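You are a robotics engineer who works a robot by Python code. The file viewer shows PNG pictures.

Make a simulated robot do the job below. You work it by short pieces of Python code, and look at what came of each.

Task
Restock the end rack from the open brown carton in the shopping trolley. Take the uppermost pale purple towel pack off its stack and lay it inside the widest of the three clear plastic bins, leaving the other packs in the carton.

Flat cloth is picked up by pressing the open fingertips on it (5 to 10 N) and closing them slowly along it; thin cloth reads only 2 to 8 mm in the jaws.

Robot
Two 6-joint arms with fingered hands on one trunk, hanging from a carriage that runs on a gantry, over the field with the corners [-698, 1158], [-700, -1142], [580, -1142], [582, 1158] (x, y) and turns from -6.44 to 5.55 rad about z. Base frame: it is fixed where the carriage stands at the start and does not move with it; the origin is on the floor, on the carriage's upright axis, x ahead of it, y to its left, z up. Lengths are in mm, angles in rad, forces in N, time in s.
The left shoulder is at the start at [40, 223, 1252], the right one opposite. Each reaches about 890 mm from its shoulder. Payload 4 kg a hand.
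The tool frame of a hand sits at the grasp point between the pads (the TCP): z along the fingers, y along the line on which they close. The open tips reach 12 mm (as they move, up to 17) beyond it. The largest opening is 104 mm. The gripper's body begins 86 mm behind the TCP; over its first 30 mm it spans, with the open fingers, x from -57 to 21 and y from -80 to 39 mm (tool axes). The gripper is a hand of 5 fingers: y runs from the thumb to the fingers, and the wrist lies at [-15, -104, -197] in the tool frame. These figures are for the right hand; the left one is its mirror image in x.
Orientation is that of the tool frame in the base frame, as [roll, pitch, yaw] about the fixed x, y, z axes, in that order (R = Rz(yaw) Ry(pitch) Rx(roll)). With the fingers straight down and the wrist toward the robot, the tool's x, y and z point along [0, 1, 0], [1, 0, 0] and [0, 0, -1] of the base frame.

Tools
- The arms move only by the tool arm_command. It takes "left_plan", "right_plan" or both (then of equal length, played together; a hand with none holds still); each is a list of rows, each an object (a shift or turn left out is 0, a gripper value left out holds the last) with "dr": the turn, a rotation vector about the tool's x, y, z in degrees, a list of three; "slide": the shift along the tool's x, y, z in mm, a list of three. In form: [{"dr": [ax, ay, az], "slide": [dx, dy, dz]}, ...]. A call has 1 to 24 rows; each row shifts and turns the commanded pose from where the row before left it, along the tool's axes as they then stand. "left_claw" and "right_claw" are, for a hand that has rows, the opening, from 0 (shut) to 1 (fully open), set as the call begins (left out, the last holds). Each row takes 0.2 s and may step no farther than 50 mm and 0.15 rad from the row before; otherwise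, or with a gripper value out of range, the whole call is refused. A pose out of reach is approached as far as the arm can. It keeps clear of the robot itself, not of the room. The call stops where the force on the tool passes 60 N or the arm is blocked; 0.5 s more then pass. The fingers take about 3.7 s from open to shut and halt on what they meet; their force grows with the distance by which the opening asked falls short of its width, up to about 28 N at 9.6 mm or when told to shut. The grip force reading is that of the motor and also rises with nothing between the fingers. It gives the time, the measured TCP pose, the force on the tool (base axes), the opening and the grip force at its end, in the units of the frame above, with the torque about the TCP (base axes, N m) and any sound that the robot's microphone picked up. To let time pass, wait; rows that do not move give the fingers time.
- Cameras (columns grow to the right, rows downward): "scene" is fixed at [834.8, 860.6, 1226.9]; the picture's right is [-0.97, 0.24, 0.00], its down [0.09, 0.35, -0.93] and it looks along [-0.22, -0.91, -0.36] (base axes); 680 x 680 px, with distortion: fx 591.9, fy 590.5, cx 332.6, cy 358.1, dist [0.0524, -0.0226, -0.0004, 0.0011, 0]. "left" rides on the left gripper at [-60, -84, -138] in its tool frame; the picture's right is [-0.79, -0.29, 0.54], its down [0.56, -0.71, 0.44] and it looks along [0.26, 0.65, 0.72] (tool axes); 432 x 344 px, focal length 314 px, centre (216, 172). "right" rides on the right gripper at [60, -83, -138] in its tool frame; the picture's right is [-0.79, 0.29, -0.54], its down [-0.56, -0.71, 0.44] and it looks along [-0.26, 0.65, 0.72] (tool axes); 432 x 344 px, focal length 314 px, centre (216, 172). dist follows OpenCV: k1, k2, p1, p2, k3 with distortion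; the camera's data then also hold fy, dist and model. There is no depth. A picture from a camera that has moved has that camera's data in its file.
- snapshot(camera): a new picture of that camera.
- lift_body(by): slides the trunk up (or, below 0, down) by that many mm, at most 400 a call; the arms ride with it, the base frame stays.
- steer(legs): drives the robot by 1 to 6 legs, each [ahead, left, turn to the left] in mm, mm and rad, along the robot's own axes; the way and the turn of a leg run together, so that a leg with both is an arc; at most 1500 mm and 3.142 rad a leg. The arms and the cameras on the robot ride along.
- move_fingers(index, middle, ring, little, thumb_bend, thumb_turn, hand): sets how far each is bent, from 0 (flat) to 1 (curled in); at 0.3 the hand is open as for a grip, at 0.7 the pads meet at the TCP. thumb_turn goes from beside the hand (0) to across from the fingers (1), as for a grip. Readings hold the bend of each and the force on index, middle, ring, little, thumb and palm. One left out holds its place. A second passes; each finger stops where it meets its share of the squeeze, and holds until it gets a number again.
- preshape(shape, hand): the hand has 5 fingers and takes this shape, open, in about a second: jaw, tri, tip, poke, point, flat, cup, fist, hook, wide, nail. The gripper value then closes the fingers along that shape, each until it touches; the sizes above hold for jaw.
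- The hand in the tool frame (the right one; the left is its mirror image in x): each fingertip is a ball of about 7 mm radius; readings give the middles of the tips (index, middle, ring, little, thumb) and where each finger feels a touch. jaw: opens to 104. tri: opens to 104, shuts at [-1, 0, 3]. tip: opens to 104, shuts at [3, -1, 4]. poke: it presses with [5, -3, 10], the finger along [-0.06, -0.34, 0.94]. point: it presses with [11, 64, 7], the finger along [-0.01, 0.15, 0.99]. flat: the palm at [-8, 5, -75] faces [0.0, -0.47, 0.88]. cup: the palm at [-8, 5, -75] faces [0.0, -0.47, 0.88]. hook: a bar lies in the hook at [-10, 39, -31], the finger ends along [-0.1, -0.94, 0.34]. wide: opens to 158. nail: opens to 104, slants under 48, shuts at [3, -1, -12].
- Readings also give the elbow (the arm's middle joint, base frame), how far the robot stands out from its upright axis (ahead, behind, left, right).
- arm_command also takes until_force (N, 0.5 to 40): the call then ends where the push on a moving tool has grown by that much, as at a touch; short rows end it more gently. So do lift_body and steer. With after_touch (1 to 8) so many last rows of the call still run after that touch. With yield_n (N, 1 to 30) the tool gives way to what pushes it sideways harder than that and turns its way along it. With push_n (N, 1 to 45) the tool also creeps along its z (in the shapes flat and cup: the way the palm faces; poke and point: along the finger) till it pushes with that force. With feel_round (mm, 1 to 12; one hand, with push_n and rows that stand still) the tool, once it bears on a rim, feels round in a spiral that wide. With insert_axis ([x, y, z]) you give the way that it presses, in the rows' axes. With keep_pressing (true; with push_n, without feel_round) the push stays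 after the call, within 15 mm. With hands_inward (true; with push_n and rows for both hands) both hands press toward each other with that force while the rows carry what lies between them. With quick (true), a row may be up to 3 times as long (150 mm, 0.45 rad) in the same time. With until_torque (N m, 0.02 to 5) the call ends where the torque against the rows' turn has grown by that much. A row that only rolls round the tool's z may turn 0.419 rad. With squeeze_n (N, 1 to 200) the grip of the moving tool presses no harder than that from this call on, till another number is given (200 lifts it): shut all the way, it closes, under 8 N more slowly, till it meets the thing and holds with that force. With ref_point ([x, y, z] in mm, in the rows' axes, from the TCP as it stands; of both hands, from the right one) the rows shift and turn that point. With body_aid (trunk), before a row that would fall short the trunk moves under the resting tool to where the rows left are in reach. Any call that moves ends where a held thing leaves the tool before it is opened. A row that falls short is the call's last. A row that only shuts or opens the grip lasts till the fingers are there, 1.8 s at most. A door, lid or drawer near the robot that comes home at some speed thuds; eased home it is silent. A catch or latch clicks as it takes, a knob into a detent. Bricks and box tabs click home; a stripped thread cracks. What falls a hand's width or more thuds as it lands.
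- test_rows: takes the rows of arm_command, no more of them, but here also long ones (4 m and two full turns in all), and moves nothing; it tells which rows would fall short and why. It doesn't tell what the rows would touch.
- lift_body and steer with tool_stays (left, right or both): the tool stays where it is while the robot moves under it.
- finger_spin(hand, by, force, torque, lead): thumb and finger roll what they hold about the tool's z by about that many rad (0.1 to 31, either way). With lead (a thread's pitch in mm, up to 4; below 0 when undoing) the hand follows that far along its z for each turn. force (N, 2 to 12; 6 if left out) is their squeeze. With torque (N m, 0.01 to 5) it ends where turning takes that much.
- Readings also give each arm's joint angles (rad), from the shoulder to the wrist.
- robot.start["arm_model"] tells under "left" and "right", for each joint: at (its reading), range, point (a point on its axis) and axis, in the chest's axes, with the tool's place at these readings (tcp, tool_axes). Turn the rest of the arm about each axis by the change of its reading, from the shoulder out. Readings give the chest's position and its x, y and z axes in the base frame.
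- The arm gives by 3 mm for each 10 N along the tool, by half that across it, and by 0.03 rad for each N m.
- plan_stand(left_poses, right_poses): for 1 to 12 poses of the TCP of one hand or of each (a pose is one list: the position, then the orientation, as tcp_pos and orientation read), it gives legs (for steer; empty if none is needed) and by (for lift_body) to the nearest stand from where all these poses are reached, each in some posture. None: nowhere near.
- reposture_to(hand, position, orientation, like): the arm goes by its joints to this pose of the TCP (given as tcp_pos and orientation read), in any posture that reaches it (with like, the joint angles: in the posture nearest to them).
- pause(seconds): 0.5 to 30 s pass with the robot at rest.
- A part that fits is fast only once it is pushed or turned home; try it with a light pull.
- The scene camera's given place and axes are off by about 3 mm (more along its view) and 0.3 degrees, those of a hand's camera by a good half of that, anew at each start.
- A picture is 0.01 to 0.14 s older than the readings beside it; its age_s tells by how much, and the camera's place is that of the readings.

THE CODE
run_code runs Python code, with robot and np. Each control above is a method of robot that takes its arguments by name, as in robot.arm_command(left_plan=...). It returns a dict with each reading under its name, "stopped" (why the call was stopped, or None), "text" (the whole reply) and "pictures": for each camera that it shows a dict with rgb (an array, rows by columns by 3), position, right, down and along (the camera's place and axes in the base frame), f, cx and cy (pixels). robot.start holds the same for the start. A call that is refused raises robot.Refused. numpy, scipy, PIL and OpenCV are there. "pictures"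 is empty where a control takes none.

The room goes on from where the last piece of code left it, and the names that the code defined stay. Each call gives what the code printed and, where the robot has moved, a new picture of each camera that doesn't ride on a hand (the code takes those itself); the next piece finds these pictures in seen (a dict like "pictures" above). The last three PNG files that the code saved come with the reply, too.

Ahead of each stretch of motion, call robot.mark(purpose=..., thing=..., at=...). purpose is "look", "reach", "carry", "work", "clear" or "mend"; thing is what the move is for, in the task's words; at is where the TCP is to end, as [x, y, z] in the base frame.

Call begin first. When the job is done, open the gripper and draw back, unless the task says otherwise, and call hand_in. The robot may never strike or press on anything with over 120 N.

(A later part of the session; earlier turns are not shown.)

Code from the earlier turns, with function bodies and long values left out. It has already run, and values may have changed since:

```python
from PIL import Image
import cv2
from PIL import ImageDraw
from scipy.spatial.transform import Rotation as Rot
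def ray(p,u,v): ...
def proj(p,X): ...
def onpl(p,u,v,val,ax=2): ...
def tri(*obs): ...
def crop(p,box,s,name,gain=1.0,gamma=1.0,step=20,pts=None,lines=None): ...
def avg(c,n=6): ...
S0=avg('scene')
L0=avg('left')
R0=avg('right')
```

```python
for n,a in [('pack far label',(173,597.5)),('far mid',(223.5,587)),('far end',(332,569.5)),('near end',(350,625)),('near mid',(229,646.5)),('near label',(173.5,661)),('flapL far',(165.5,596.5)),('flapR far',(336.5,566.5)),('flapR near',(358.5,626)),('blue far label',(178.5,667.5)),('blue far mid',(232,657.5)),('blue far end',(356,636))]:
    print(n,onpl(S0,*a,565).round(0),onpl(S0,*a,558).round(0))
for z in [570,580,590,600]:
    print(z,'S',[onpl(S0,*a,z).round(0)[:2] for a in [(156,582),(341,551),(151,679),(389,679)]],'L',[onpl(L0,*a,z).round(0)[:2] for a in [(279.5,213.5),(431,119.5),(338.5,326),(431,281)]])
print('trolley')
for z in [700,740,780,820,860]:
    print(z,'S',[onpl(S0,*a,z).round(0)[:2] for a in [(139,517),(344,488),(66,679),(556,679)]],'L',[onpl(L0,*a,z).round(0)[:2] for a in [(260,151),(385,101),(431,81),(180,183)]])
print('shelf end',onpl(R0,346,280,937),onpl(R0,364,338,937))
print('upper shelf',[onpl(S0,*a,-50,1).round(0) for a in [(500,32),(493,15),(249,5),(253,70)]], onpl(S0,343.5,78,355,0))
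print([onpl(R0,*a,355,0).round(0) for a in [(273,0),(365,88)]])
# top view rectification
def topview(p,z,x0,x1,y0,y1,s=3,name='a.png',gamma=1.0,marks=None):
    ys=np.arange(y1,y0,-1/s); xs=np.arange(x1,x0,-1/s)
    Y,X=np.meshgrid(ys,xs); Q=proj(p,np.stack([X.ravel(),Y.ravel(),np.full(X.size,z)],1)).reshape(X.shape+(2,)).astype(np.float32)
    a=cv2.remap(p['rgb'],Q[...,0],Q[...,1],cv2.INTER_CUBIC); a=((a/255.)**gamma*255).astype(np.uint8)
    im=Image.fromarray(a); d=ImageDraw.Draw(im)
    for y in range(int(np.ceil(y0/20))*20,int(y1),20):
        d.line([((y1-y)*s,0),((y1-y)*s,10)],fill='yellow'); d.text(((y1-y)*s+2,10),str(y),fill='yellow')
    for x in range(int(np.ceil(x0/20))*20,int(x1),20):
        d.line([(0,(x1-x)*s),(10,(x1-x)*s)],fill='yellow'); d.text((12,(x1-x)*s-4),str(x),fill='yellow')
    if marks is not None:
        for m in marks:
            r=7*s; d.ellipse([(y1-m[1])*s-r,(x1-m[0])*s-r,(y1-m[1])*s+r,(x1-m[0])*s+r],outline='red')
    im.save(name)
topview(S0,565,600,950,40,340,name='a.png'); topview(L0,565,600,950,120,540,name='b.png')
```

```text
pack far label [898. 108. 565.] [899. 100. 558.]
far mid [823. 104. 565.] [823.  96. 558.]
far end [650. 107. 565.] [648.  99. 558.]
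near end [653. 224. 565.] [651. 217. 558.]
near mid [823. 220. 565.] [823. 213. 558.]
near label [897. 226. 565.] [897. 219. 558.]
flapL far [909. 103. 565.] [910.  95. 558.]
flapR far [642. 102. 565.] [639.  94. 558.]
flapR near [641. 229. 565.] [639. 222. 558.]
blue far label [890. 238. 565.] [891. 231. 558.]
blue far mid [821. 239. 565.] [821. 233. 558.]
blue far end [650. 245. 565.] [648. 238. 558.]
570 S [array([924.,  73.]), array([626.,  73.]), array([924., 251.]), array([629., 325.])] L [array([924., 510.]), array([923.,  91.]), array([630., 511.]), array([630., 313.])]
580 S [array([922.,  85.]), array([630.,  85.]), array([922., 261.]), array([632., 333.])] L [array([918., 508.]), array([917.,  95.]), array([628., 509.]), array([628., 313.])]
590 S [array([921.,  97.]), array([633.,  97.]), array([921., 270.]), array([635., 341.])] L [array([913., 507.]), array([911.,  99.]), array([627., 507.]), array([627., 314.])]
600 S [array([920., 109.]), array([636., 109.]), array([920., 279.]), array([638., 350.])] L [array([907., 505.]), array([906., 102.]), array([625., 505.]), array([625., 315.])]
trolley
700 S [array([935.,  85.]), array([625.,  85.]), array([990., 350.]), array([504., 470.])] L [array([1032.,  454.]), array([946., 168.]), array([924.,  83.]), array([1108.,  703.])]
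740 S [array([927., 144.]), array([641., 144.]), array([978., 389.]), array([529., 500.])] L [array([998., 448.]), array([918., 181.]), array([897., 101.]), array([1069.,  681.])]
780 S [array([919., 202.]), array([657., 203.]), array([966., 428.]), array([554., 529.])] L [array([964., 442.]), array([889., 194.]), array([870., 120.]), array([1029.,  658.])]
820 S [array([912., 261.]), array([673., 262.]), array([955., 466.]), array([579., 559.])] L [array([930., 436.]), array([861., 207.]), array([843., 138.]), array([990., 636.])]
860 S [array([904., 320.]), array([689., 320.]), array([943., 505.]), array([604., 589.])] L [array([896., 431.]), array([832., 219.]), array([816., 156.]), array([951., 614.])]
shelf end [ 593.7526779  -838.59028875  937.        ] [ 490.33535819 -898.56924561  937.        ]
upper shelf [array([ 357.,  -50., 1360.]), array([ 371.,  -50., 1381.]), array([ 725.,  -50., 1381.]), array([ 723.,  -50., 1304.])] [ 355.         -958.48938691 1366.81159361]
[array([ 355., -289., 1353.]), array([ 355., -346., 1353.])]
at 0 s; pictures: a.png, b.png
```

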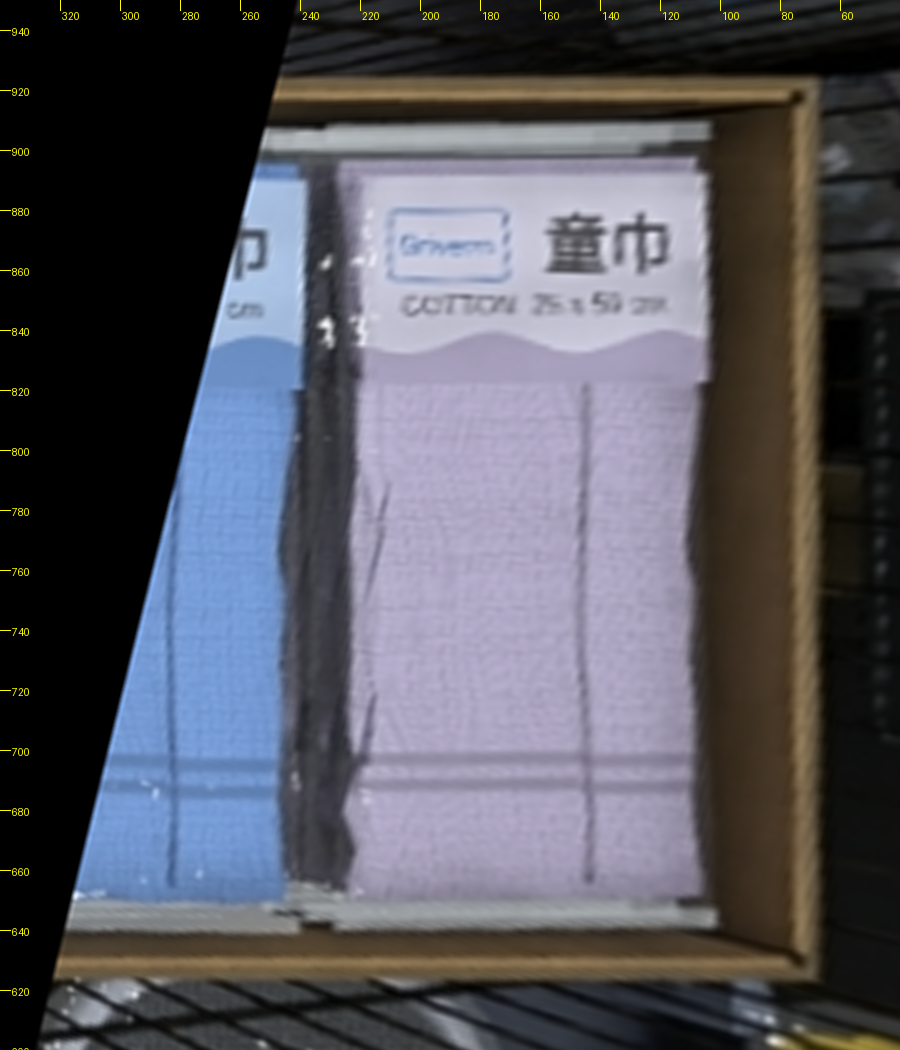

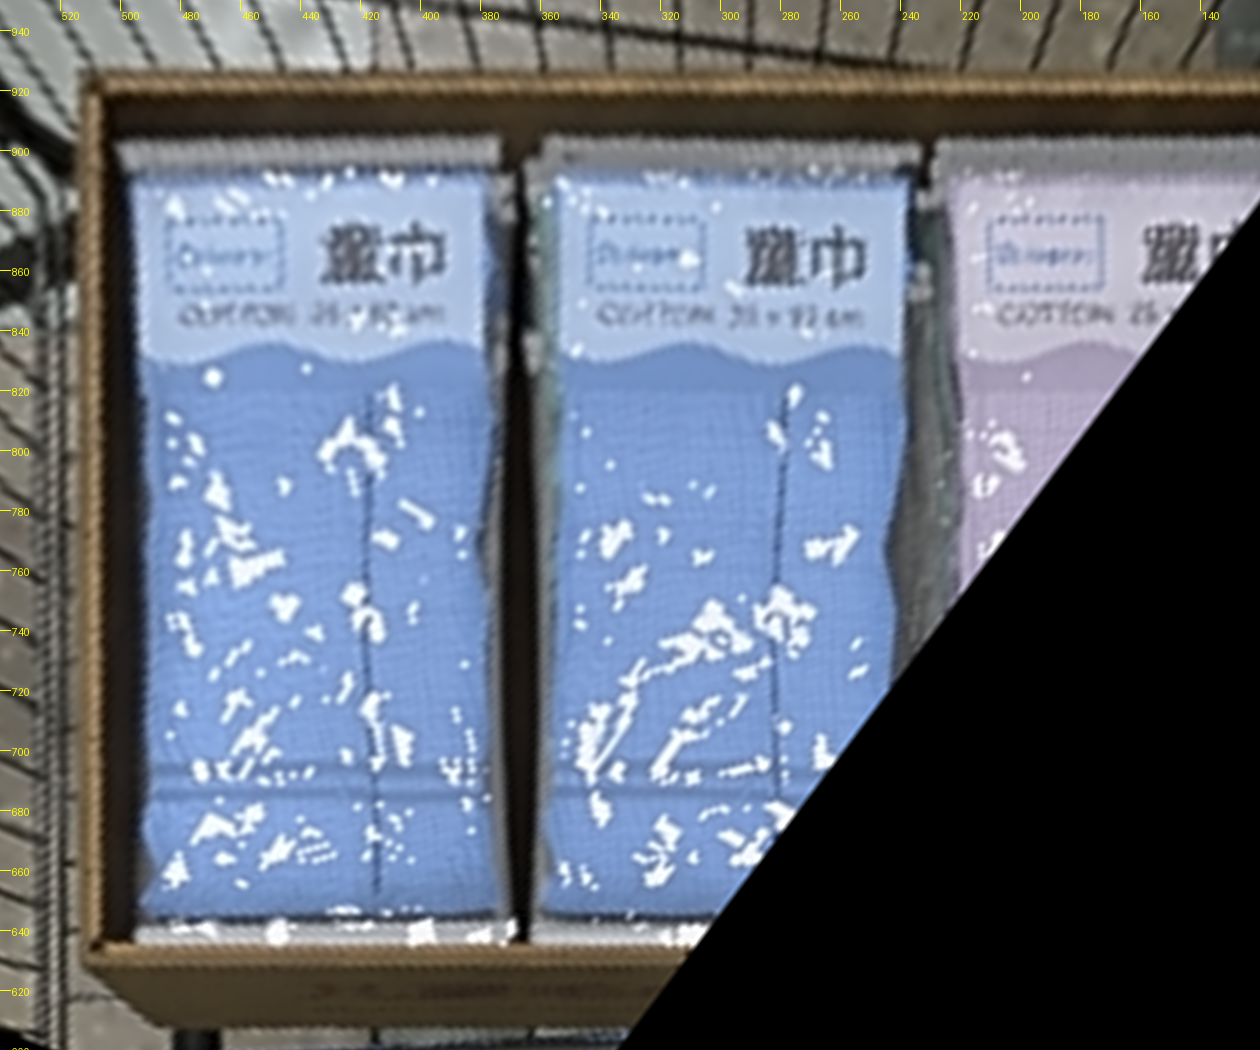

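```python
from scipy.optimize import least_squares
AM=robot.start['arm_model']
def fk(q,side='left'):
    m=AM[side]; R=np.eye(3); t=np.zeros(3); pts=[]
    for i in range(7):
        p=np.array(m['point'][i]); a=np.array(m['axis'][i]); pts.append(R@p+t)
        if np.linalg.norm(a)<.5: continue
        Ri=Rot.from_rotvec(a/np.linalg.norm(a)*(q[i]-m['at'][i])).as_matrix()
        t=t+R@(p-Ri@p); R=R@Ri
    return R@np.array(m['tcp'])+t, R@np.array(m['tool_axes']).T, np.array(pts)
IDX=[0,1,3,4,5,6]
def Rz(a): return Rot.from_euler('z',a).as_matrix()
def ik(pos,Rm,base,q0,side='left'):
    B=Rz(base[3]); o=np.array(base[:3]); p=B.T@(np.array(pos)-o); Rt=B.T@Rm
    rg=np.array(AM[side]['range'])[IDX]
    def full(x):
        q=np.zeros(7); q[IDX]=x; return q
    def res(x):
        a,b,_=fk(full(x),side); return np.r_[a-p,200*Rot.from_matrix(b@Rt.T).as_rotvec()]
    s=least_squares(res,np.clip(np.array(q0)[IDX],rg[:,0]+1e-4,rg[:,1]-1e-4),bounds=(rg[:,0],rg[:,1]))
    q=full(s.x); pts=fk(q,side)[2]@B.T+o
    return q,np.linalg.norm(s.fun),pts
RA=np.array([[1,0,0],[0,-1,0],[0,0,-1.]]).T
R00=Rot.from_euler('xyz',robot.start['left_orientation']).as_matrix()
q00=np.array(robot.start['left_joint angles'])
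def track(p0,Ra,p1,Rb,base,q,n=12,verbose=False):
    rv=Rot.from_matrix(Rb@Ra.T).as_rotvec(); worst=0
    for s in np.linspace(0,1,n+1)[1:]:
        q,e,pts=ik(np.array(p0)*(1-s)+np.array(p1)*s,Rot.from_rotvec(rv*s).as_matrix()@Ra,base,q); worst=max(worst,e)
        if verbose: print('  ',round(s,2),q.round(2),round(e,1),'el',pts[3].round(0),'wr',pts[5].round(0))
    return q,worst,pts
np.set_printoptions(suppress=True,linewidth=170)
print('far wall/floor',onpl(S0,553,323,0).round(0),onpl(S0,475,331,0).round(0),onpl(S0,679,387,0).round(0))
for base in [(250,330,1252,-0.9),(300,330,1252,-0.9),(300,350,1200,-0.9),(280,330,1150,-0.8),(300,400,1200,-1.1),(330,450,1200,-1.3),(350,550,1200,-1.57)]:
    B=Rz(base[3]); p0=B@np.array([593,425,-79])+base[:3]
    q,w,pts=track(p0,B@R00,[775,165,565],RA,base,q00)
    print(base,p0.round(0),q.round(2),round(w,1),'sh',pts[1].round(0),'el',pts[3].round(0),'wr',pts[5].round(0))
    for pb in [(0,-650),(-80,-700),(-80,-800),(-100,-600)]:
        b2=(pb[0],pb[1],base[2],base[3]); q2,w,pts=track(np.array([775-base[0]+pb[0],165-base[1]+pb[1],565]),RA,[528,-808,955],RA,b2,q)
        print('      ',pb,q2.round(2),round(w,1),'sh',pts[1].round(0),'el',pts[3].round(0),'wr',pts[5].round(0))
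```

```text
far wall/floor [-1556. -2556.     0.] [ -965. -2525.     0.] [-1543. -1440.     0.]
(250, 330, 1252, -0.9) [ 952.  130. 1173.] [ 0.15  0.22  0.    1.08  0.83 -0.84 -1.1 ] 0.0 sh [ 450.  437. 1252.] el [558. 421. 924.] wr [790. 269. 762.]
       (0, -650) [ 0.13  0.72  0.    2.24  1.   -1.53 -0.13] 0.0 sh [ 200. -543. 1252.] el [ 416. -451.  999.] wr [ 543. -704. 1152.]
       (-80, -700) [ 0.03  1.12  0.    2.04  1.33 -1.17 -0.25] 0.0 sh [ 120. -593. 1252.] el [ 384. -428. 1103.] wr [ 543. -704. 1152.]
       (-80, -800) [-0.33  1.68  0.    1.88  2.   -0.79 -0.61] 44.7 sh [ 120. -693. 1252.] el [ 413. -512. 1278.] wr [ 590. -748. 1149.]
       (-100, -600) [ 0.47  0.54  0.    1.78  0.93 -1.64 -0.42] 0.0 sh [ 100. -493. 1252.] el [ 337. -508. 1002.] wr [ 543. -704. 1152.]
(300, 330, 1252, -0.9) [1002.  130. 1173.] [ 0.02  0.15  0.    1.25  0.72 -0.84 -1.01] 0.0 sh [ 500.  437. 1252.] el [564. 440. 913.] wr [790. 269. 762.]
       (0, -650) [ 0.13  0.72  0.    2.24  1.   -1.53 -0.13] 0.0 sh [ 200. -543. 1252.] el [ 416. -451.  999.] wr [ 543. -704. 1152.]
       (-80, -700) [ 0.03  1.12  0.    2.04  1.33 -1.17 -0.25] 0.0 sh [ 120. -593. 1252.] el [ 384. -428. 1103.] wr [ 543. -704. 1152.]
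       (-80, -800) [-0.33  1.68  0.    1.88  2.   -0.79 -0.61] 44.7 sh [ 120. -693. 1252.] el [ 413. -512. 1278.] wr [ 590. -748. 1149.]
       (-100, -600) [ 0.47  0.54  0.    1.78  0.93 -1.64 -0.42] 0.0 sh [ 100. -493. 1252.] el [ 337. -508. 1002.] wr [ 543. -704. 1152.]
(300, 350, 1200, -0.9) [1002.  150. 1121.] [-0.    0.13  0.    1.45  0.61 -0.98 -0.86] 0.0 sh [ 500.  457. 1200.] el [554. 463. 859.] wr [790. 269. 762.]
       (0, -650) [ 0.23  0.81  0.    2.29  1.12 -1.58 -0.02] 0.0 sh [ 200. -543. 1200.] el [ 446. -452.  976.] wr [ 543. -704. 1152.]
       (-80, -700) [ 0.08  1.26  0.    2.08  1.45 -1.16 -0.18] 0.0 sh [ 120. -593. 1200.] el [ 400. -420. 1098.] wr [ 543. -704. 1152.]
       (-80, -800) [-0.15  1.67  0.    1.89  1.98 -0.98 -0.52] 52.1 sh [ 120. -693. 1200.] el [ 410. -507. 1230.] wr [ 595. -760. 1156.]
       (-100, -600) [ 0.55  0.57  0.    1.82  0.97 -1.74 -0.35] 0.0 sh [ 100. -493. 1200.] el [ 356. -517.  969.] wr [ 543. -704. 1152.]
(280, 330, 1150, -0.8) [ 998.  201. 1071.] [ 0.05  0.12  0.    1.55  0.6  -1.16 -0.87] 0.0 sh [ 468.  457. 1150.] el [531. 451. 810.] wr [790. 269. 762.]
       (0, -650) [ 0.53  0.46  0.    2.22  1.01 -1.98 -0.11] 0.0 sh [ 188. -523. 1150.] el [ 423. -547.  898.] wr [ 543. -704. 1152.]
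       (-80, -700) [ 0.51  0.79  0.    2.02  1.26 -1.73 -0.23] 0.0 sh [ 108. -573. 1150.] el [ 384. -505.  954.] wr [ 543. -704. 1152.]
       (-80, -800) [-0.    1.67  0.    2.02  1.92 -0.97 -0.41] 15.1 sh [ 108. -673. 1150.] el [ 375. -456. 1183.] wr [ 557. -721. 1156.]
       (-100, -600) [ 0.77  0.35  0.    1.73  0.83 -1.93 -0.42] 0.0 sh [  88. -473. 1150.] el [ 344. -569.  939.] wr [ 543. -704. 1152.]
(300, 400, 1200, -1.1) [ 948.   64. 1121.] [-0.08  0.24  0.    1.48  0.63 -0.86 -0.66] 0.0 sh [ 517.  466. 1200.] el [592. 500. 865.] wr [790. 269. 762.]
       (0, -650) [-0.11  1.48  0.    2.31  1.3  -1.1   0.29] 50.0 sh [ 217. -584. 1200.] el [ 534. -453. 1166.] wr [ 542. -775. 1163.]
       (-80, -700) [-0.13  1.64  0.    1.88  1.85 -1.04 -0.29] 71.1 sh [ 137. -634. 1200.] el [ 458. -508. 1219.] wr [ 597. -793. 1161.]
       (-80, -800) [-0.24  1.69  0.    1.47  2.3  -1.28 -0.81] 124.5 sh [ 137. -734. 1200.] el [ 459. -615. 1234.] wr [ 688. -817. 1134.]
       (-100, -600) [-0.13  1.57  0.    1.99  1.56 -0.81 -0.07] 2.1 sh [ 117. -534. 1200.] el [ 437. -405. 1195.] wr [ 544. -706. 1153.]
(330, 450, 1200, -1.3) [ 898.   -8. 1121.] [-0.2   0.3   0.    1.55  0.54 -0.74 -0.4 ] 0.0 sh [ 556.  471. 1200.] el [643. 532. 871.] wr [790. 269. 762.]
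       (0, -650) [-0.1   1.4   0.    2.39  1.11 -1.52  0.54] 123.4 sh [ 226. -629. 1200.] el [ 559. -562. 1138.] wr [ 480. -872. 1166.]
       (-80, -700) [-0.27  1.69  0.    1.36  2.3  -1.3  -0.73] 142.2 sh [ 146. -679. 1200.] el [ 486. -626. 1231.] wr [ 696. -847. 1130.]
       (-80, -800) [-0.76  1.45  0.    0.54 -0.27  1.77  1.45] 166.0 sh [ 146. -779. 1200.] el [ 473. -680. 1148.] wr [ 773. -726. 1066.]
       (-100, -600) [-0.13  1.63  0.    1.69  1.87 -1.08 -0.28] 79.8 sh [ 126. -579. 1200.] el [ 465. -519. 1217.] wr [ 602. -805. 1161.]
(350, 550, 1200, -1.57) [ 775.  -43. 1121.] [-0.23  0.4   0.    1.49  0.44 -0.62 -0.06] 0.0 sh [ 573.  510. 1200.] el [706. 552. 884.] wr [790. 269. 762.]
       (0, -650) [-1.15  0.92  0.    2.51 -0.66 -1.42  1.16] 193.6 sh [ 223. -690. 1200.] el [ 496. -511. 1087.] wr [ 324. -759. 1006.]
       (-80, -700) [-1.15  0.94  0.    2.51 -0.59 -1.65  1.06] 240.3 sh [ 143. -740. 1200.] el [ 420. -566. 1090.] wr [ 248. -813. 1005.]
       (-80, -800) [-1.15  0.71  0.    2.51 -0.63 -1.69  0.81] 270.3 sh [ 143. -840. 1200.] el [ 366. -613. 1066.] wr [ 240. -891.  997.]
       (-100, -600) [-0.49  1.47  0.    0.49 -0.56  1.63  1.8 ] 148.5 sh [ 123. -640. 1200.] el [ 465. -650. 1155.] wr [ 740. -793. 1108.]
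at 0 s; pictures: none, as the robot has not moved
```

```python
def leg(cur,tgt):
    th=tgt[2]-cur[2]; d=np.array([tgt[0]-cur[0],tgt[1]-cur[1],0.])
    v=Rz(-(cur[2]+th/2))@d/np.sinc(th/2/np.pi)
    return [float(v[0]),float(v[1]),float(th)]
def show(r):
    for k in ['stopped','time','left_tcp_pos','left_orientation','left_force','left_ft_torque','left_grip_width','left_gripper_force','left_bend','left_finger forces','left_fingertips','left_joint angles','left_elbow','right_tcp_pos','robot x, y, heading','chest position']:
        print(k,r.get(k))
    for k in r:
        if k not in robot.start: print(k,r[k])
base=(260,360,1252,-0.9);B=Rz(base[3]); p0=B@np.array([593,425,-79])+base[:3]
q,w,pts=track(p0,B@R00,[775,165,660],RA,base,q00,verbose=True)
print(track([775,165,660],RA,[775,165,550],RA,base,q)[:2])
robot.mark(purpose='reach',thing='uppermost pale purple towel pack',at=[775,165,570])
r=robot.steer(legs=[leg(robot.start['robot x, y, heading'],(260,360,-0.9))]); show(r)
L1=avg('left');R1=avg('right')
crop(L1,(0,0,432,344),2.5,'a.png');crop(R1,(0,0,432,344),2.5,'b.png')
```

```text
0.08 [ 0.86  0.49  0.    1.76  0.55 -1.94  0.06] 0.0 el [ 741.  373. 1076.] wr [ 898.  254. 1328.]
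   0.17 [ 0.72  0.51  0.    1.84  0.61 -1.87  0.07] 0.0 el [ 729.  399. 1046.] wr [ 888.  257. 1285.]
   0.25 [ 0.59  0.52  0.    1.89  0.64 -1.79  0.05] 0.0 el [ 713.  423. 1022.] wr [ 878.  260. 1242.]
   0.33 [ 0.48  0.52  0.    1.92  0.65 -1.7   0.01] 0.0 el [ 695.  444. 1000.] wr [ 868.  262. 1199.]
   0.42 [ 0.38  0.5   0.    1.93  0.64 -1.61 -0.05] 0.0 el [674. 460. 982.] wr [ 858.  264. 1157.]
   0.5 [ 0.29  0.46  0.    1.92  0.63 -1.53 -0.12] 0.0 el [652. 471. 965.] wr [ 848.  266. 1114.]
   0.58 [ 0.22  0.42  0.    1.9   0.62 -1.45 -0.21] 0.0 el [630. 479. 952.] wr [ 838.  267. 1071.]
   0.67 [ 0.16  0.37  0.    1.85  0.61 -1.37 -0.31] 0.0 el [608. 483. 940.] wr [ 829.  268. 1028.]
   0.75 [ 0.11  0.33  0.    1.79  0.61 -1.3  -0.42] 0.0 el [588. 483. 932.] wr [819. 269. 986.]
   0.83 [ 0.08  0.28  0.    1.71  0.61 -1.22 -0.54] 0.0 el [570. 481. 925.] wr [809. 269. 943.]
   0.92 [ 0.07  0.24  0.    1.61  0.62 -1.15 -0.67] 0.0 el [556. 476. 920.] wr [800. 270. 900.]
   1.0 [ 0.07  0.2   0.    1.49  0.65 -1.08 -0.8 ] 0.0 el [546. 468. 918.] wr [790. 269. 857.]
(array([ 0.23487918,  0.15842577,  0.        ,  0.93090862,  0.80257284, -0.78685897, -1.14204164]), np.float64(2.2946370902441916e-11))
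stopped None
time 3.1
left_tcp_pos [964.4, 152.9, 1174.0]
left_orientation [-3.142, 0.0, 0.655]
left_force [-0.2, 0.4, 0.3]
left_ft_torque [-0.03, 0.0, -0.02]
left_grip_width 103.7
left_gripper_force 0.1
left_bend [0.3, 0.3, 0.3, 0.3, 0.3, 0.98]
left_finger forces [0.1, 0.1, 0.0, 0.1, 0.1, 0.0]
left_fingertips [[-11.0, 57.9, 2.6], [10.2, 58.7, 3.4], [31.3, 59.0, 0.1], [54.4, 55.5, -18.0], [0.7, -58.9, 2.3]]
left_joint angles [0.997, 0.461, 0.0, 1.66, 0.476, -2.0, 0.044]
left_elbow [758.4, 344.4, 1111.3]
right_tcp_pos [182.8, -76.5, 1264.8]
robot x, y, heading [266.3, 363.8, -0.916]
chest position [268.0, 365.1, 1252.5]
at 3 s; pictures: scene, a.png, b.png
```

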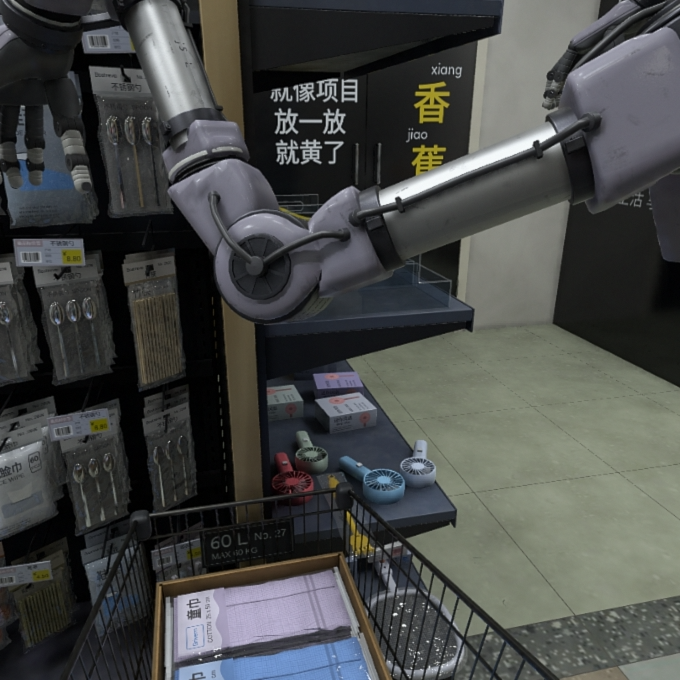

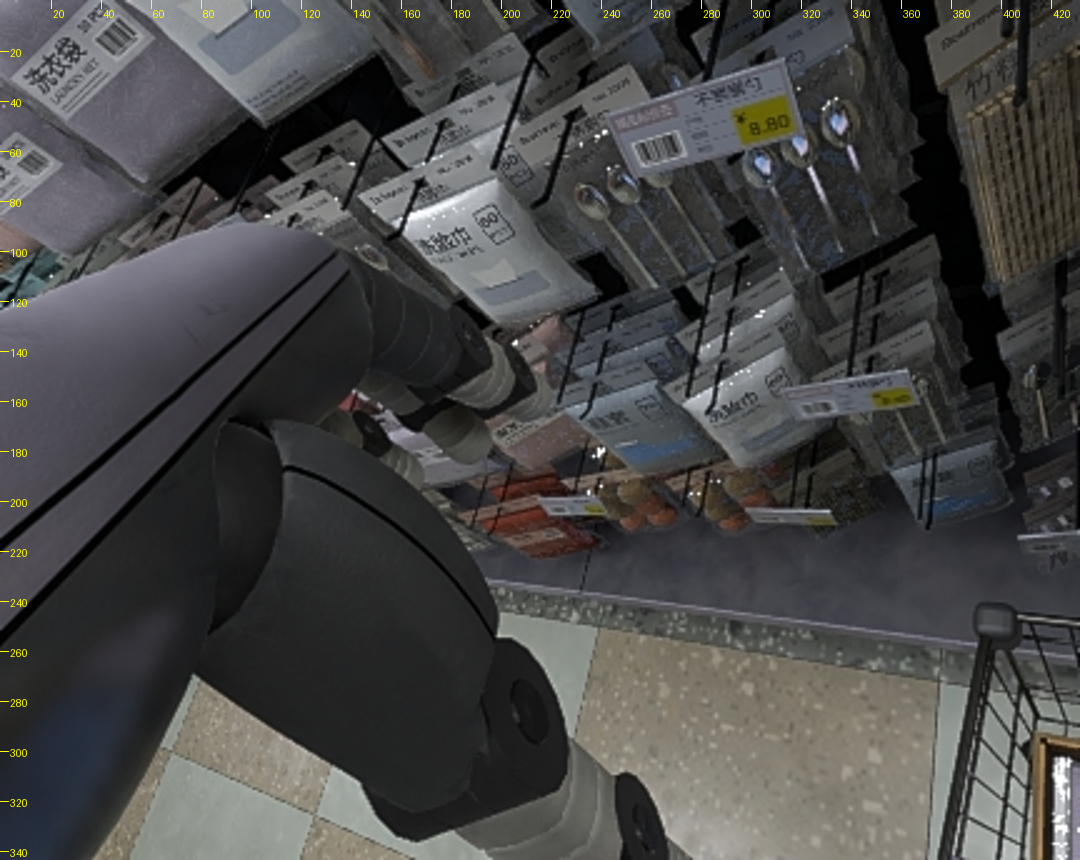

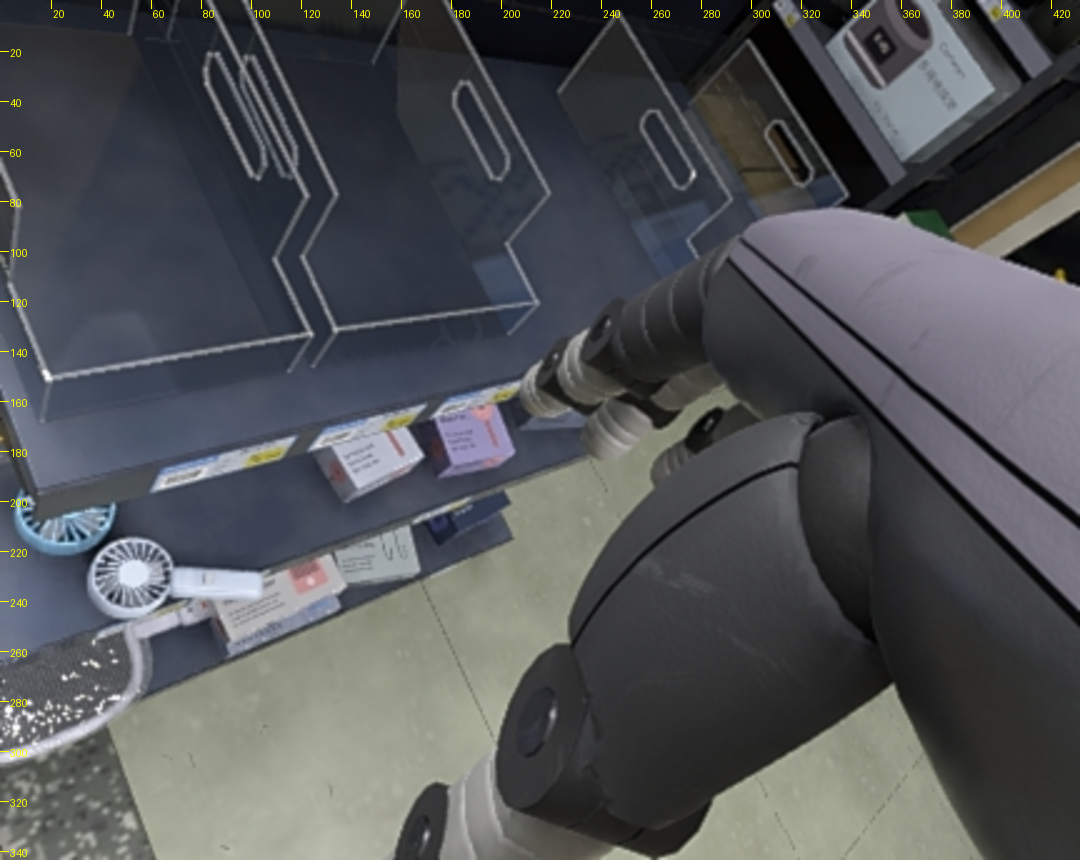

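```python
k=lambda x,y:(x/2.5-.5,y/2.5-.5)
for n,a,b in [('1L tf',(420.5,244),k(18,205)),('1R tf',(389.5,231.5),k(307,195)),('2L tf',(385.5,229.5),k(336,195)),('2R tf',(360.5,216),k(549,194)),('3L tf',(338.5,203.5),k(731,199)),('3R tf',(317.5,194),k(848,195))]:
    print(n,tri((S0,*a),(R1,*b)),onpl(R1,*b,1049).round(0))
print('3L',tri((R0,334.5,311.5),(R1,*k(731,199))),'3L rear',onpl(R1,*k(621,20),1049).round(0),'3R rear',onpl(R1,*k(750,41),1049).round(0))
print('trolley corner',tri((S0,139,517),(L1,*k(995,618))),'carton corner',tri((S0,156,582),(L1,*k(1033,733))))
def pose(r,side='left'):
    return np.array(r[side+'_tcp_pos'],float),Rot.from_euler('xyz',r[side+'_orientation']).as_matrix()
def rows_from(p,Rm,poses):
    rows=[]
    for p1,R1_ in poses:
        rows.append({'slide':[float(x) for x in Rm.T@(np.array(p1)-p)],'dr':[float(x) for x in np.degrees(Rot.from_matrix(Rm.T@R1_).as_rotvec())]})
        p,Rm=np.array(p1,float),R1_
    return rows
def ease(n,k=3):
    w=np.array([min(1,(i+1)/(k+.0),(n-i)/(k+.0)) for i in range(n)]); return np.cumsum(w)/w.sum()
def line(p0,Ra,p1,Rb,n,ctrl=None,k=3):
    rv=Rot.from_matrix(Rb@Ra.T).as_rotvec(); p0=np.array(p0,float);p1=np.array(p1,float)
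    c=(p0+p1)/2 if ctrl is None else np.array(ctrl,float)
    T=np.linspace(0,1,200); C=np.array([(1-t)**2*p0+2*t*(1-t)*c+t*t*p1 for t in T]); Ls=np.r_[0,np.cumsum(np.linalg.norm(np.diff(C,axis=0),axis=1))]+T*1e-6
    return [(np.array([np.interp(s*Ls[-1],Ls,C[:,j]) for j in range(3)]),Rot.from_rotvec(rv*s).as_matrix()@Ra) for s in ease(n,k)]
p,Rm=pose(r)
rows=rows_from(p,Rm,line(p,Rm,[768,166,665],RA,15,ctrl=[800,166,950]))
print(robot.test_rows(left_plan=rows)['text'])
robot.mark(purpose='reach',thing='uppermost pale purple towel pack',at=[768,166,665])
r=robot.arm_command(left_plan=rows); show(r)
L2=avg('left'); crop(L2,(0,0,432,344),3,'a.png')
```

```text
1L tf (array([ 454.1,  -70.2, 1051.6]), [0.4, 0.4]) [ 456.  -71. 1049.]
1R tf (array([ 457. , -221.1, 1050. ]), [0.1, 0.1]) [ 458. -222. 1049.]
2L tf (array([ 457.6, -241.3, 1050.1]), [0.8, 0.8]) [ 458. -241. 1049.]
2R tf (array([ 453.7, -424.9, 1051.9]), [1.5, 1.5]) [ 454. -427. 1049.]
3L tf (array([ 441.5, -669.5, 1052.6]), [1.2, 1.2]) [ 443. -674. 1049.]
3R tf (array([ 440.8, -924.1, 1052.6]), [1.5, 1.5]) [ 442. -930. 1049.]
3L (array([ 445.6, -690.1, 1039.8]), [3.3, 3.3]) 3L rear [ 670. -672. 1049.] 3R rear [ 680. -933. 1049.]
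trolley corner (array([945.3,  16.2, 653.7]), [2.0, 2.0]) carton corner (array([925.3,  82.5, 578. ]), [2.7, 2.7])
every row is in reach
left fingertips at the last pose, as now bent (base frame): [[757.0, 109.0, 661.0], [778.0, 108.0, 660.0], [799.0, 108.0, 664.0], [823.0, 112.0, 682.0], [769.0, 226.0, 662.0]]
stopped None
time 6.6
left_tcp_pos [767.6, 165.4, 664.2]
left_orientation [-3.14, 0.001, -0.002]
left_force [-0.1, -0.4, 0.1]
left_ft_torque [-0.01, -0.01, 0.01]
left_grip_width 103.7
left_gripper_force 0.0
left_bend [0.3, 0.3, 0.3, 0.3, 0.3, 0.98]
left_finger forces [0.0, 0.0, 0.0, 0.0, 0.0, 0.0]
left_fingertips [[-11.0, 57.9, 2.6], [10.2, 58.7, 3.4], [31.3, 59.0, 0.1], [54.4, 55.5, -18.0], [0.7, -58.9, 2.3]]
left_joint angles [0.03, 0.188, 0.0, 1.55, 0.62, -1.086, -0.766]
left_elbow [545.8, 476.5, 913.4]
right_tcp_pos [182.8, -76.4, 1264.8]
robot x, y, heading [266.6, 364.0, -0.916]
chest position [268.1, 365.3, 1252.5]
left joints allow a turn about the tool's z of [2.269, -2.094]
at 7 s; pictures: scene, a.png
```

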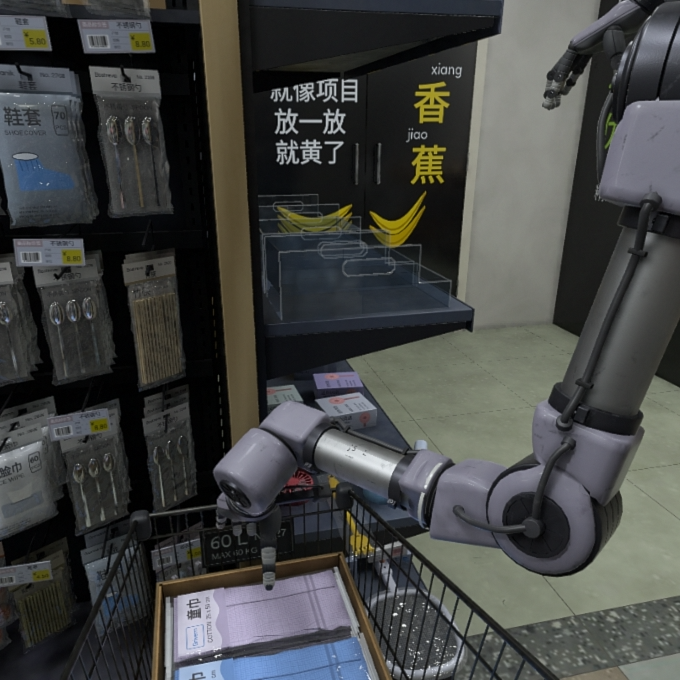

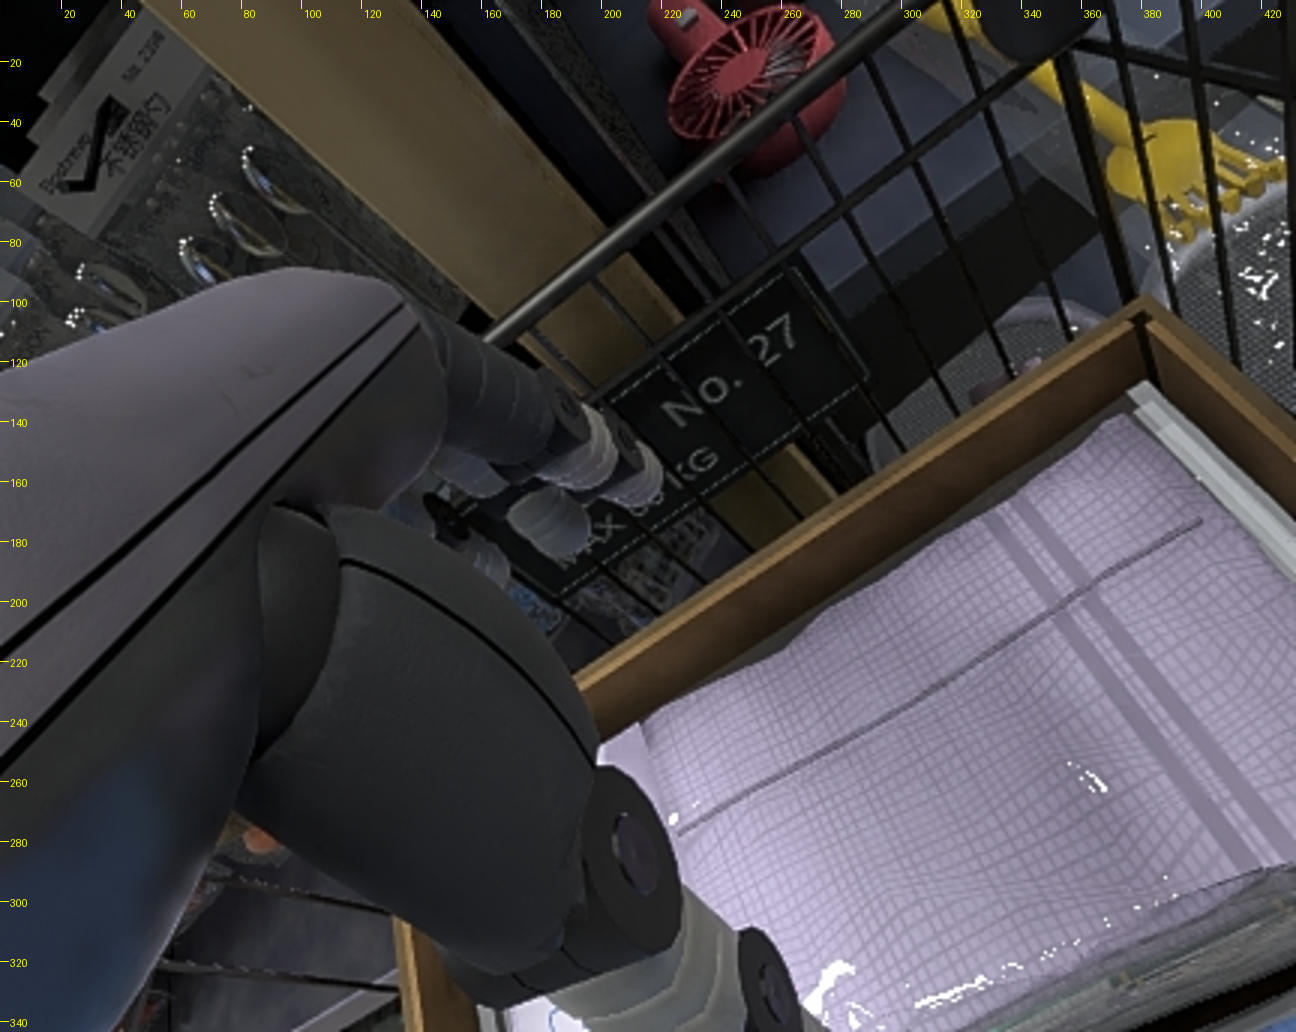

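```python
S2=avg('scene')
crop(L2,(290,250,432,344),9,'a.png',step=10,gamma=0.8)
crop(L2,(300,85,432,200),9,'b.png',step=10,gamma=0.6)
topview(L2,563,600,950,60,270,s=4,name='c.png',gamma=0.8)
k3=lambda x,y:(x/3-.5,y/3-.5)
print('line end',tri((S0,334,585.5),(L2,*k3(1202,520))))
print('line start',tri((S0,225.7,606),(L2,*k3(677,835))))
print('label corner',tri((S0,223.3,587),(L2,*k3(640,721))))
print('carton corner outer',tri((S0,341.5,550.7),(L2,*k3(1144,293))))
print('carton corner inner',tri((S0,339,554),(L2,*k3(1140,317))))
print('flap corner',tri((S0,336.5,566),(L2,*k3(1145,381))))
print('cross1',tri((S0,308.2,590.5),(L2,*k3(1057,614))),tri((S0,314.2,589.3),(L2,*k3(1088,592))))
```

```text
line end (array([656.9, 140. , 562.6]), [1.7, 1.7])
line start (array([822.4, 140.5, 561.4]), [0.2, 0.2])
label corner (array([822.8, 100.5, 561.2]), [0.5, 0.5])
carton corner outer (array([630.5,  83.1, 578. ]), [2.4, 2.4])
carton corner inner (array([635.7,  88.3, 576.8]), [2.0, 2.0])
flap corner (array([641.9,  95.4, 560. ]), [2.1, 2.1])
cross1 (array([698.4, 143.6, 565.6]), [1.4, 1.4]) (array([688.9, 142.3, 564.6]), [1.6, 1.6])
at 7 s; pictures: a.png, b.png, c.png
```

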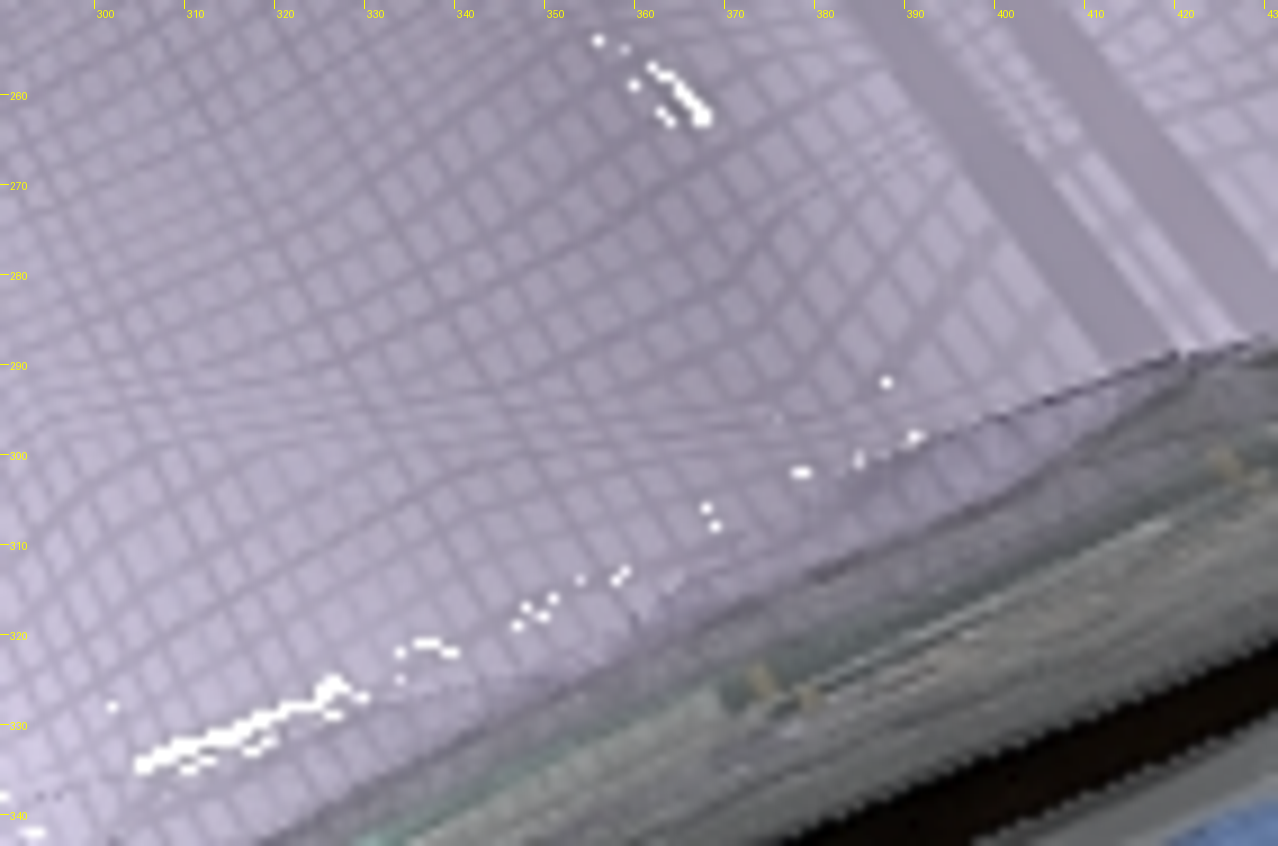

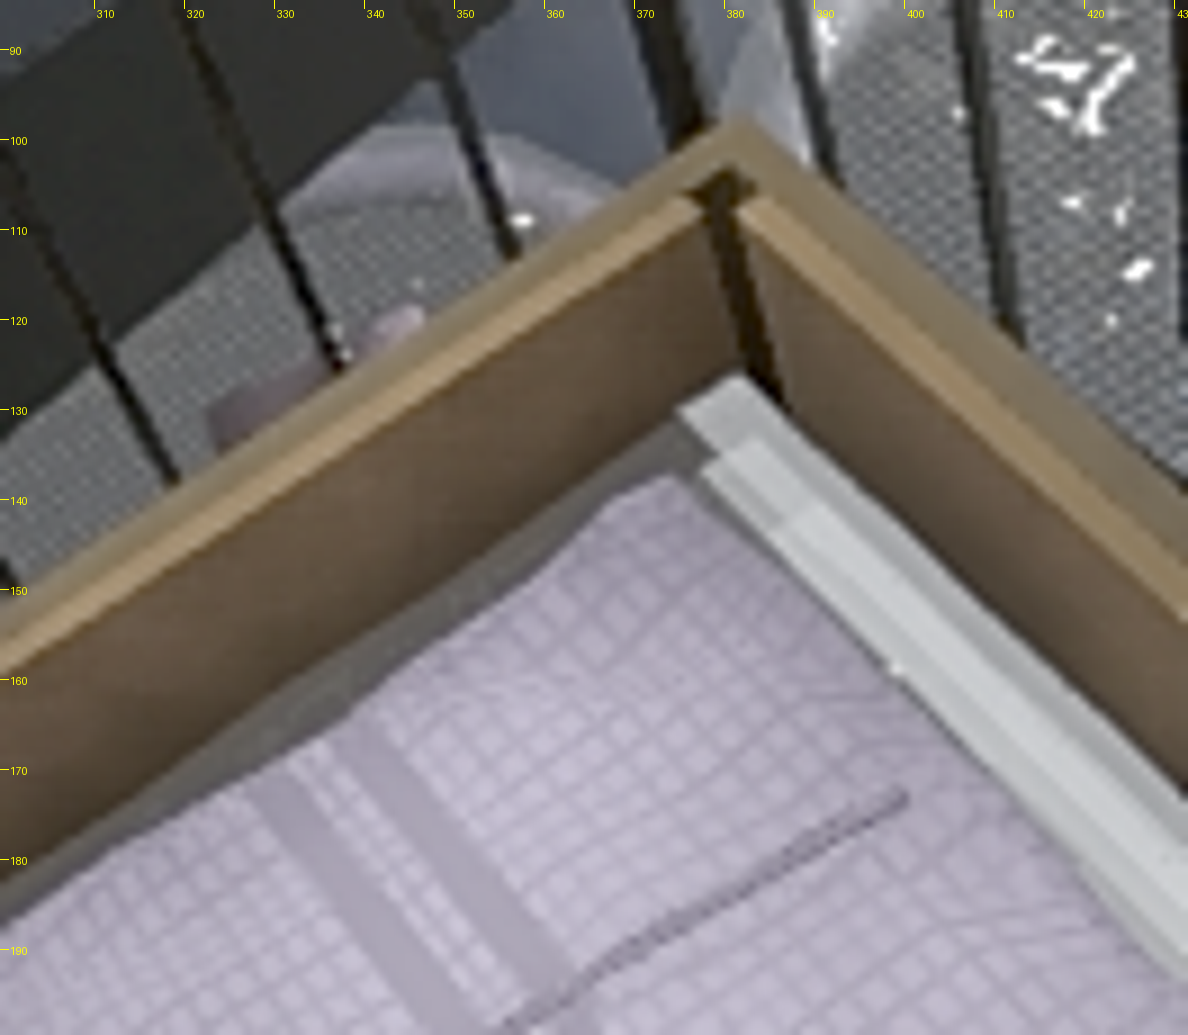

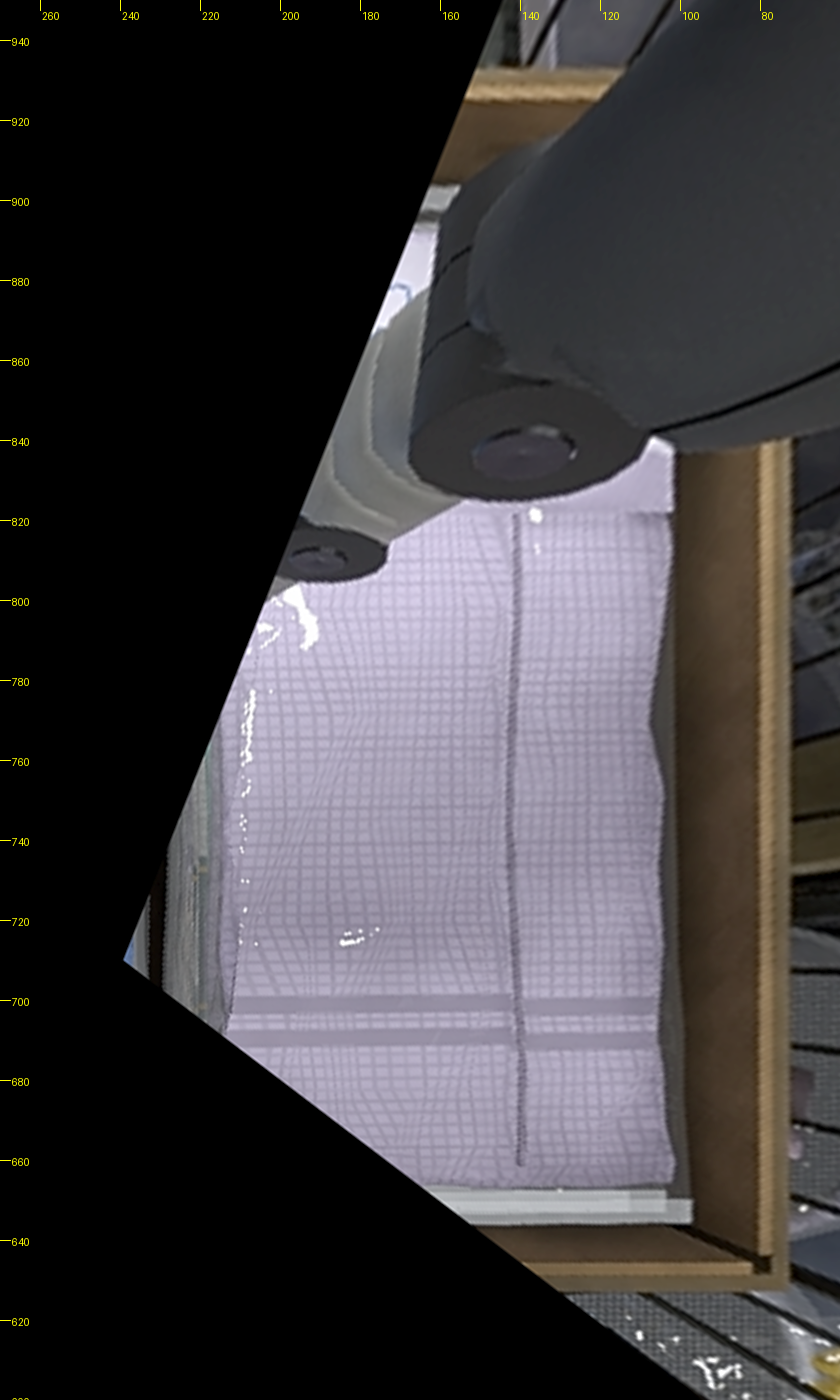

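```python
p,Rm=pose(r)
robot.mark(purpose='reach',thing='uppermost pale purple towel pack',at=[769,160,577])
r=robot.arm_command(left_plan=rows_from(p,Rm,line(p,Rm,[769,160,590],RA,5,k=2)),left_claw=0.85)
print(r['left_tcp_pos'],r['left_force'],r['left_grip_width'],r['left_fingertips'],r['stopped'])
if r['stopped'] is None and abs(r['left_force'][2])<3:
    r=robot.arm_command(left_plan=[{'slide':[0,0,2.5]}]*9,until_force=4)
print(r['text'])
L3=avg('left'); crop(L3,(0,0,432,344),3,'a.png')
```

```text
[769.8, 160.4, 590.2] [-0.6, 0.2, -0.4] 90.8 [[-9.4, 48.2, 6.4], [10.8, 51.1, 4.1], [30.2, 51.0, -0.6], [53.2, 45.5, -14.5], [0.0, -52.1, 3.1]] None
time: 10.2
left_tcp_pos: [770.5, 161.5, 567.6]
left_orientation: [-3.14, 0.001, 0.0]
left_force: [0.3, -0.2, -0.4]
left_ft_torque: [0.0, 0.0, 0.0]
left_grip_width: 91.4
left_gripper_force: 0.1
left_shape: jaw
left_bend: [0.34, 0.36, 0.36, 0.39, 0.36, 0.98]
left_finger forces: [0.1, 0.0, 0.1, 0.0, 0.0, 0.1]
left_fingertips: [[-9.9, 51.7, 5.1], [10.8, 51.1, 4.1], [30.2, 51.0, -0.6], [53.2, 45.5, -14.5], [0.0, -52.1, 3.1]]
left_joint angles: [0.166, 0.148, 0.0, 1.084, 0.726, -0.833, -1.026]
left_elbow: [562.3, 433.9, 921.2]
right_tcp_pos: [182.8, -76.3, 1264.8]
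right_orientation: [-3.141, 0.001, 0.655]
right_force: [-0.3, -0.1, 0.4]
right_ft_torque: [-0.01, -0.01, -0.02]
right_grip_width: 103.6
right_gripper_force: 0.1
right_shape: jaw
right_bend: [0.3, 0.3, 0.3, 0.3, 0.3, 0.98]
right_finger forces: [0.0, 0.0, 0.1, 0.0, 0.1, 0.1]
right_fingertips: [[10.5, 57.7, 3.3], [-10.1, 58.8, 3.7], [-30.5, 59.2, 0.6], [-55.5, 53.9, -18.3], [0.2, -58.6, 2.4]]
right_joint angles: [0.796, 1.74, 0.0, 2.222, -1.346, 1.588, -2.501]
right_elbow: [-166.4, 8.6, 1313.9]
left joints allow a turn about the tool's z of: [0.698, -2.443]
trunk travel left (down, up): [-425.0, 375.0]
robot x, y, heading: [266.6, 364.0, -0.916]
stands out: [547.0, 94.0, 407.0, 637.0]
chest position: [268.1, 365.3, 1252.5]
chest axes: [[0.6083, -0.7937, 0.0], [0.7937, 0.6083, 0.0001], [0.0, -0.0001, 1.0]]
at 10 s; pictures: scene, a.png
```

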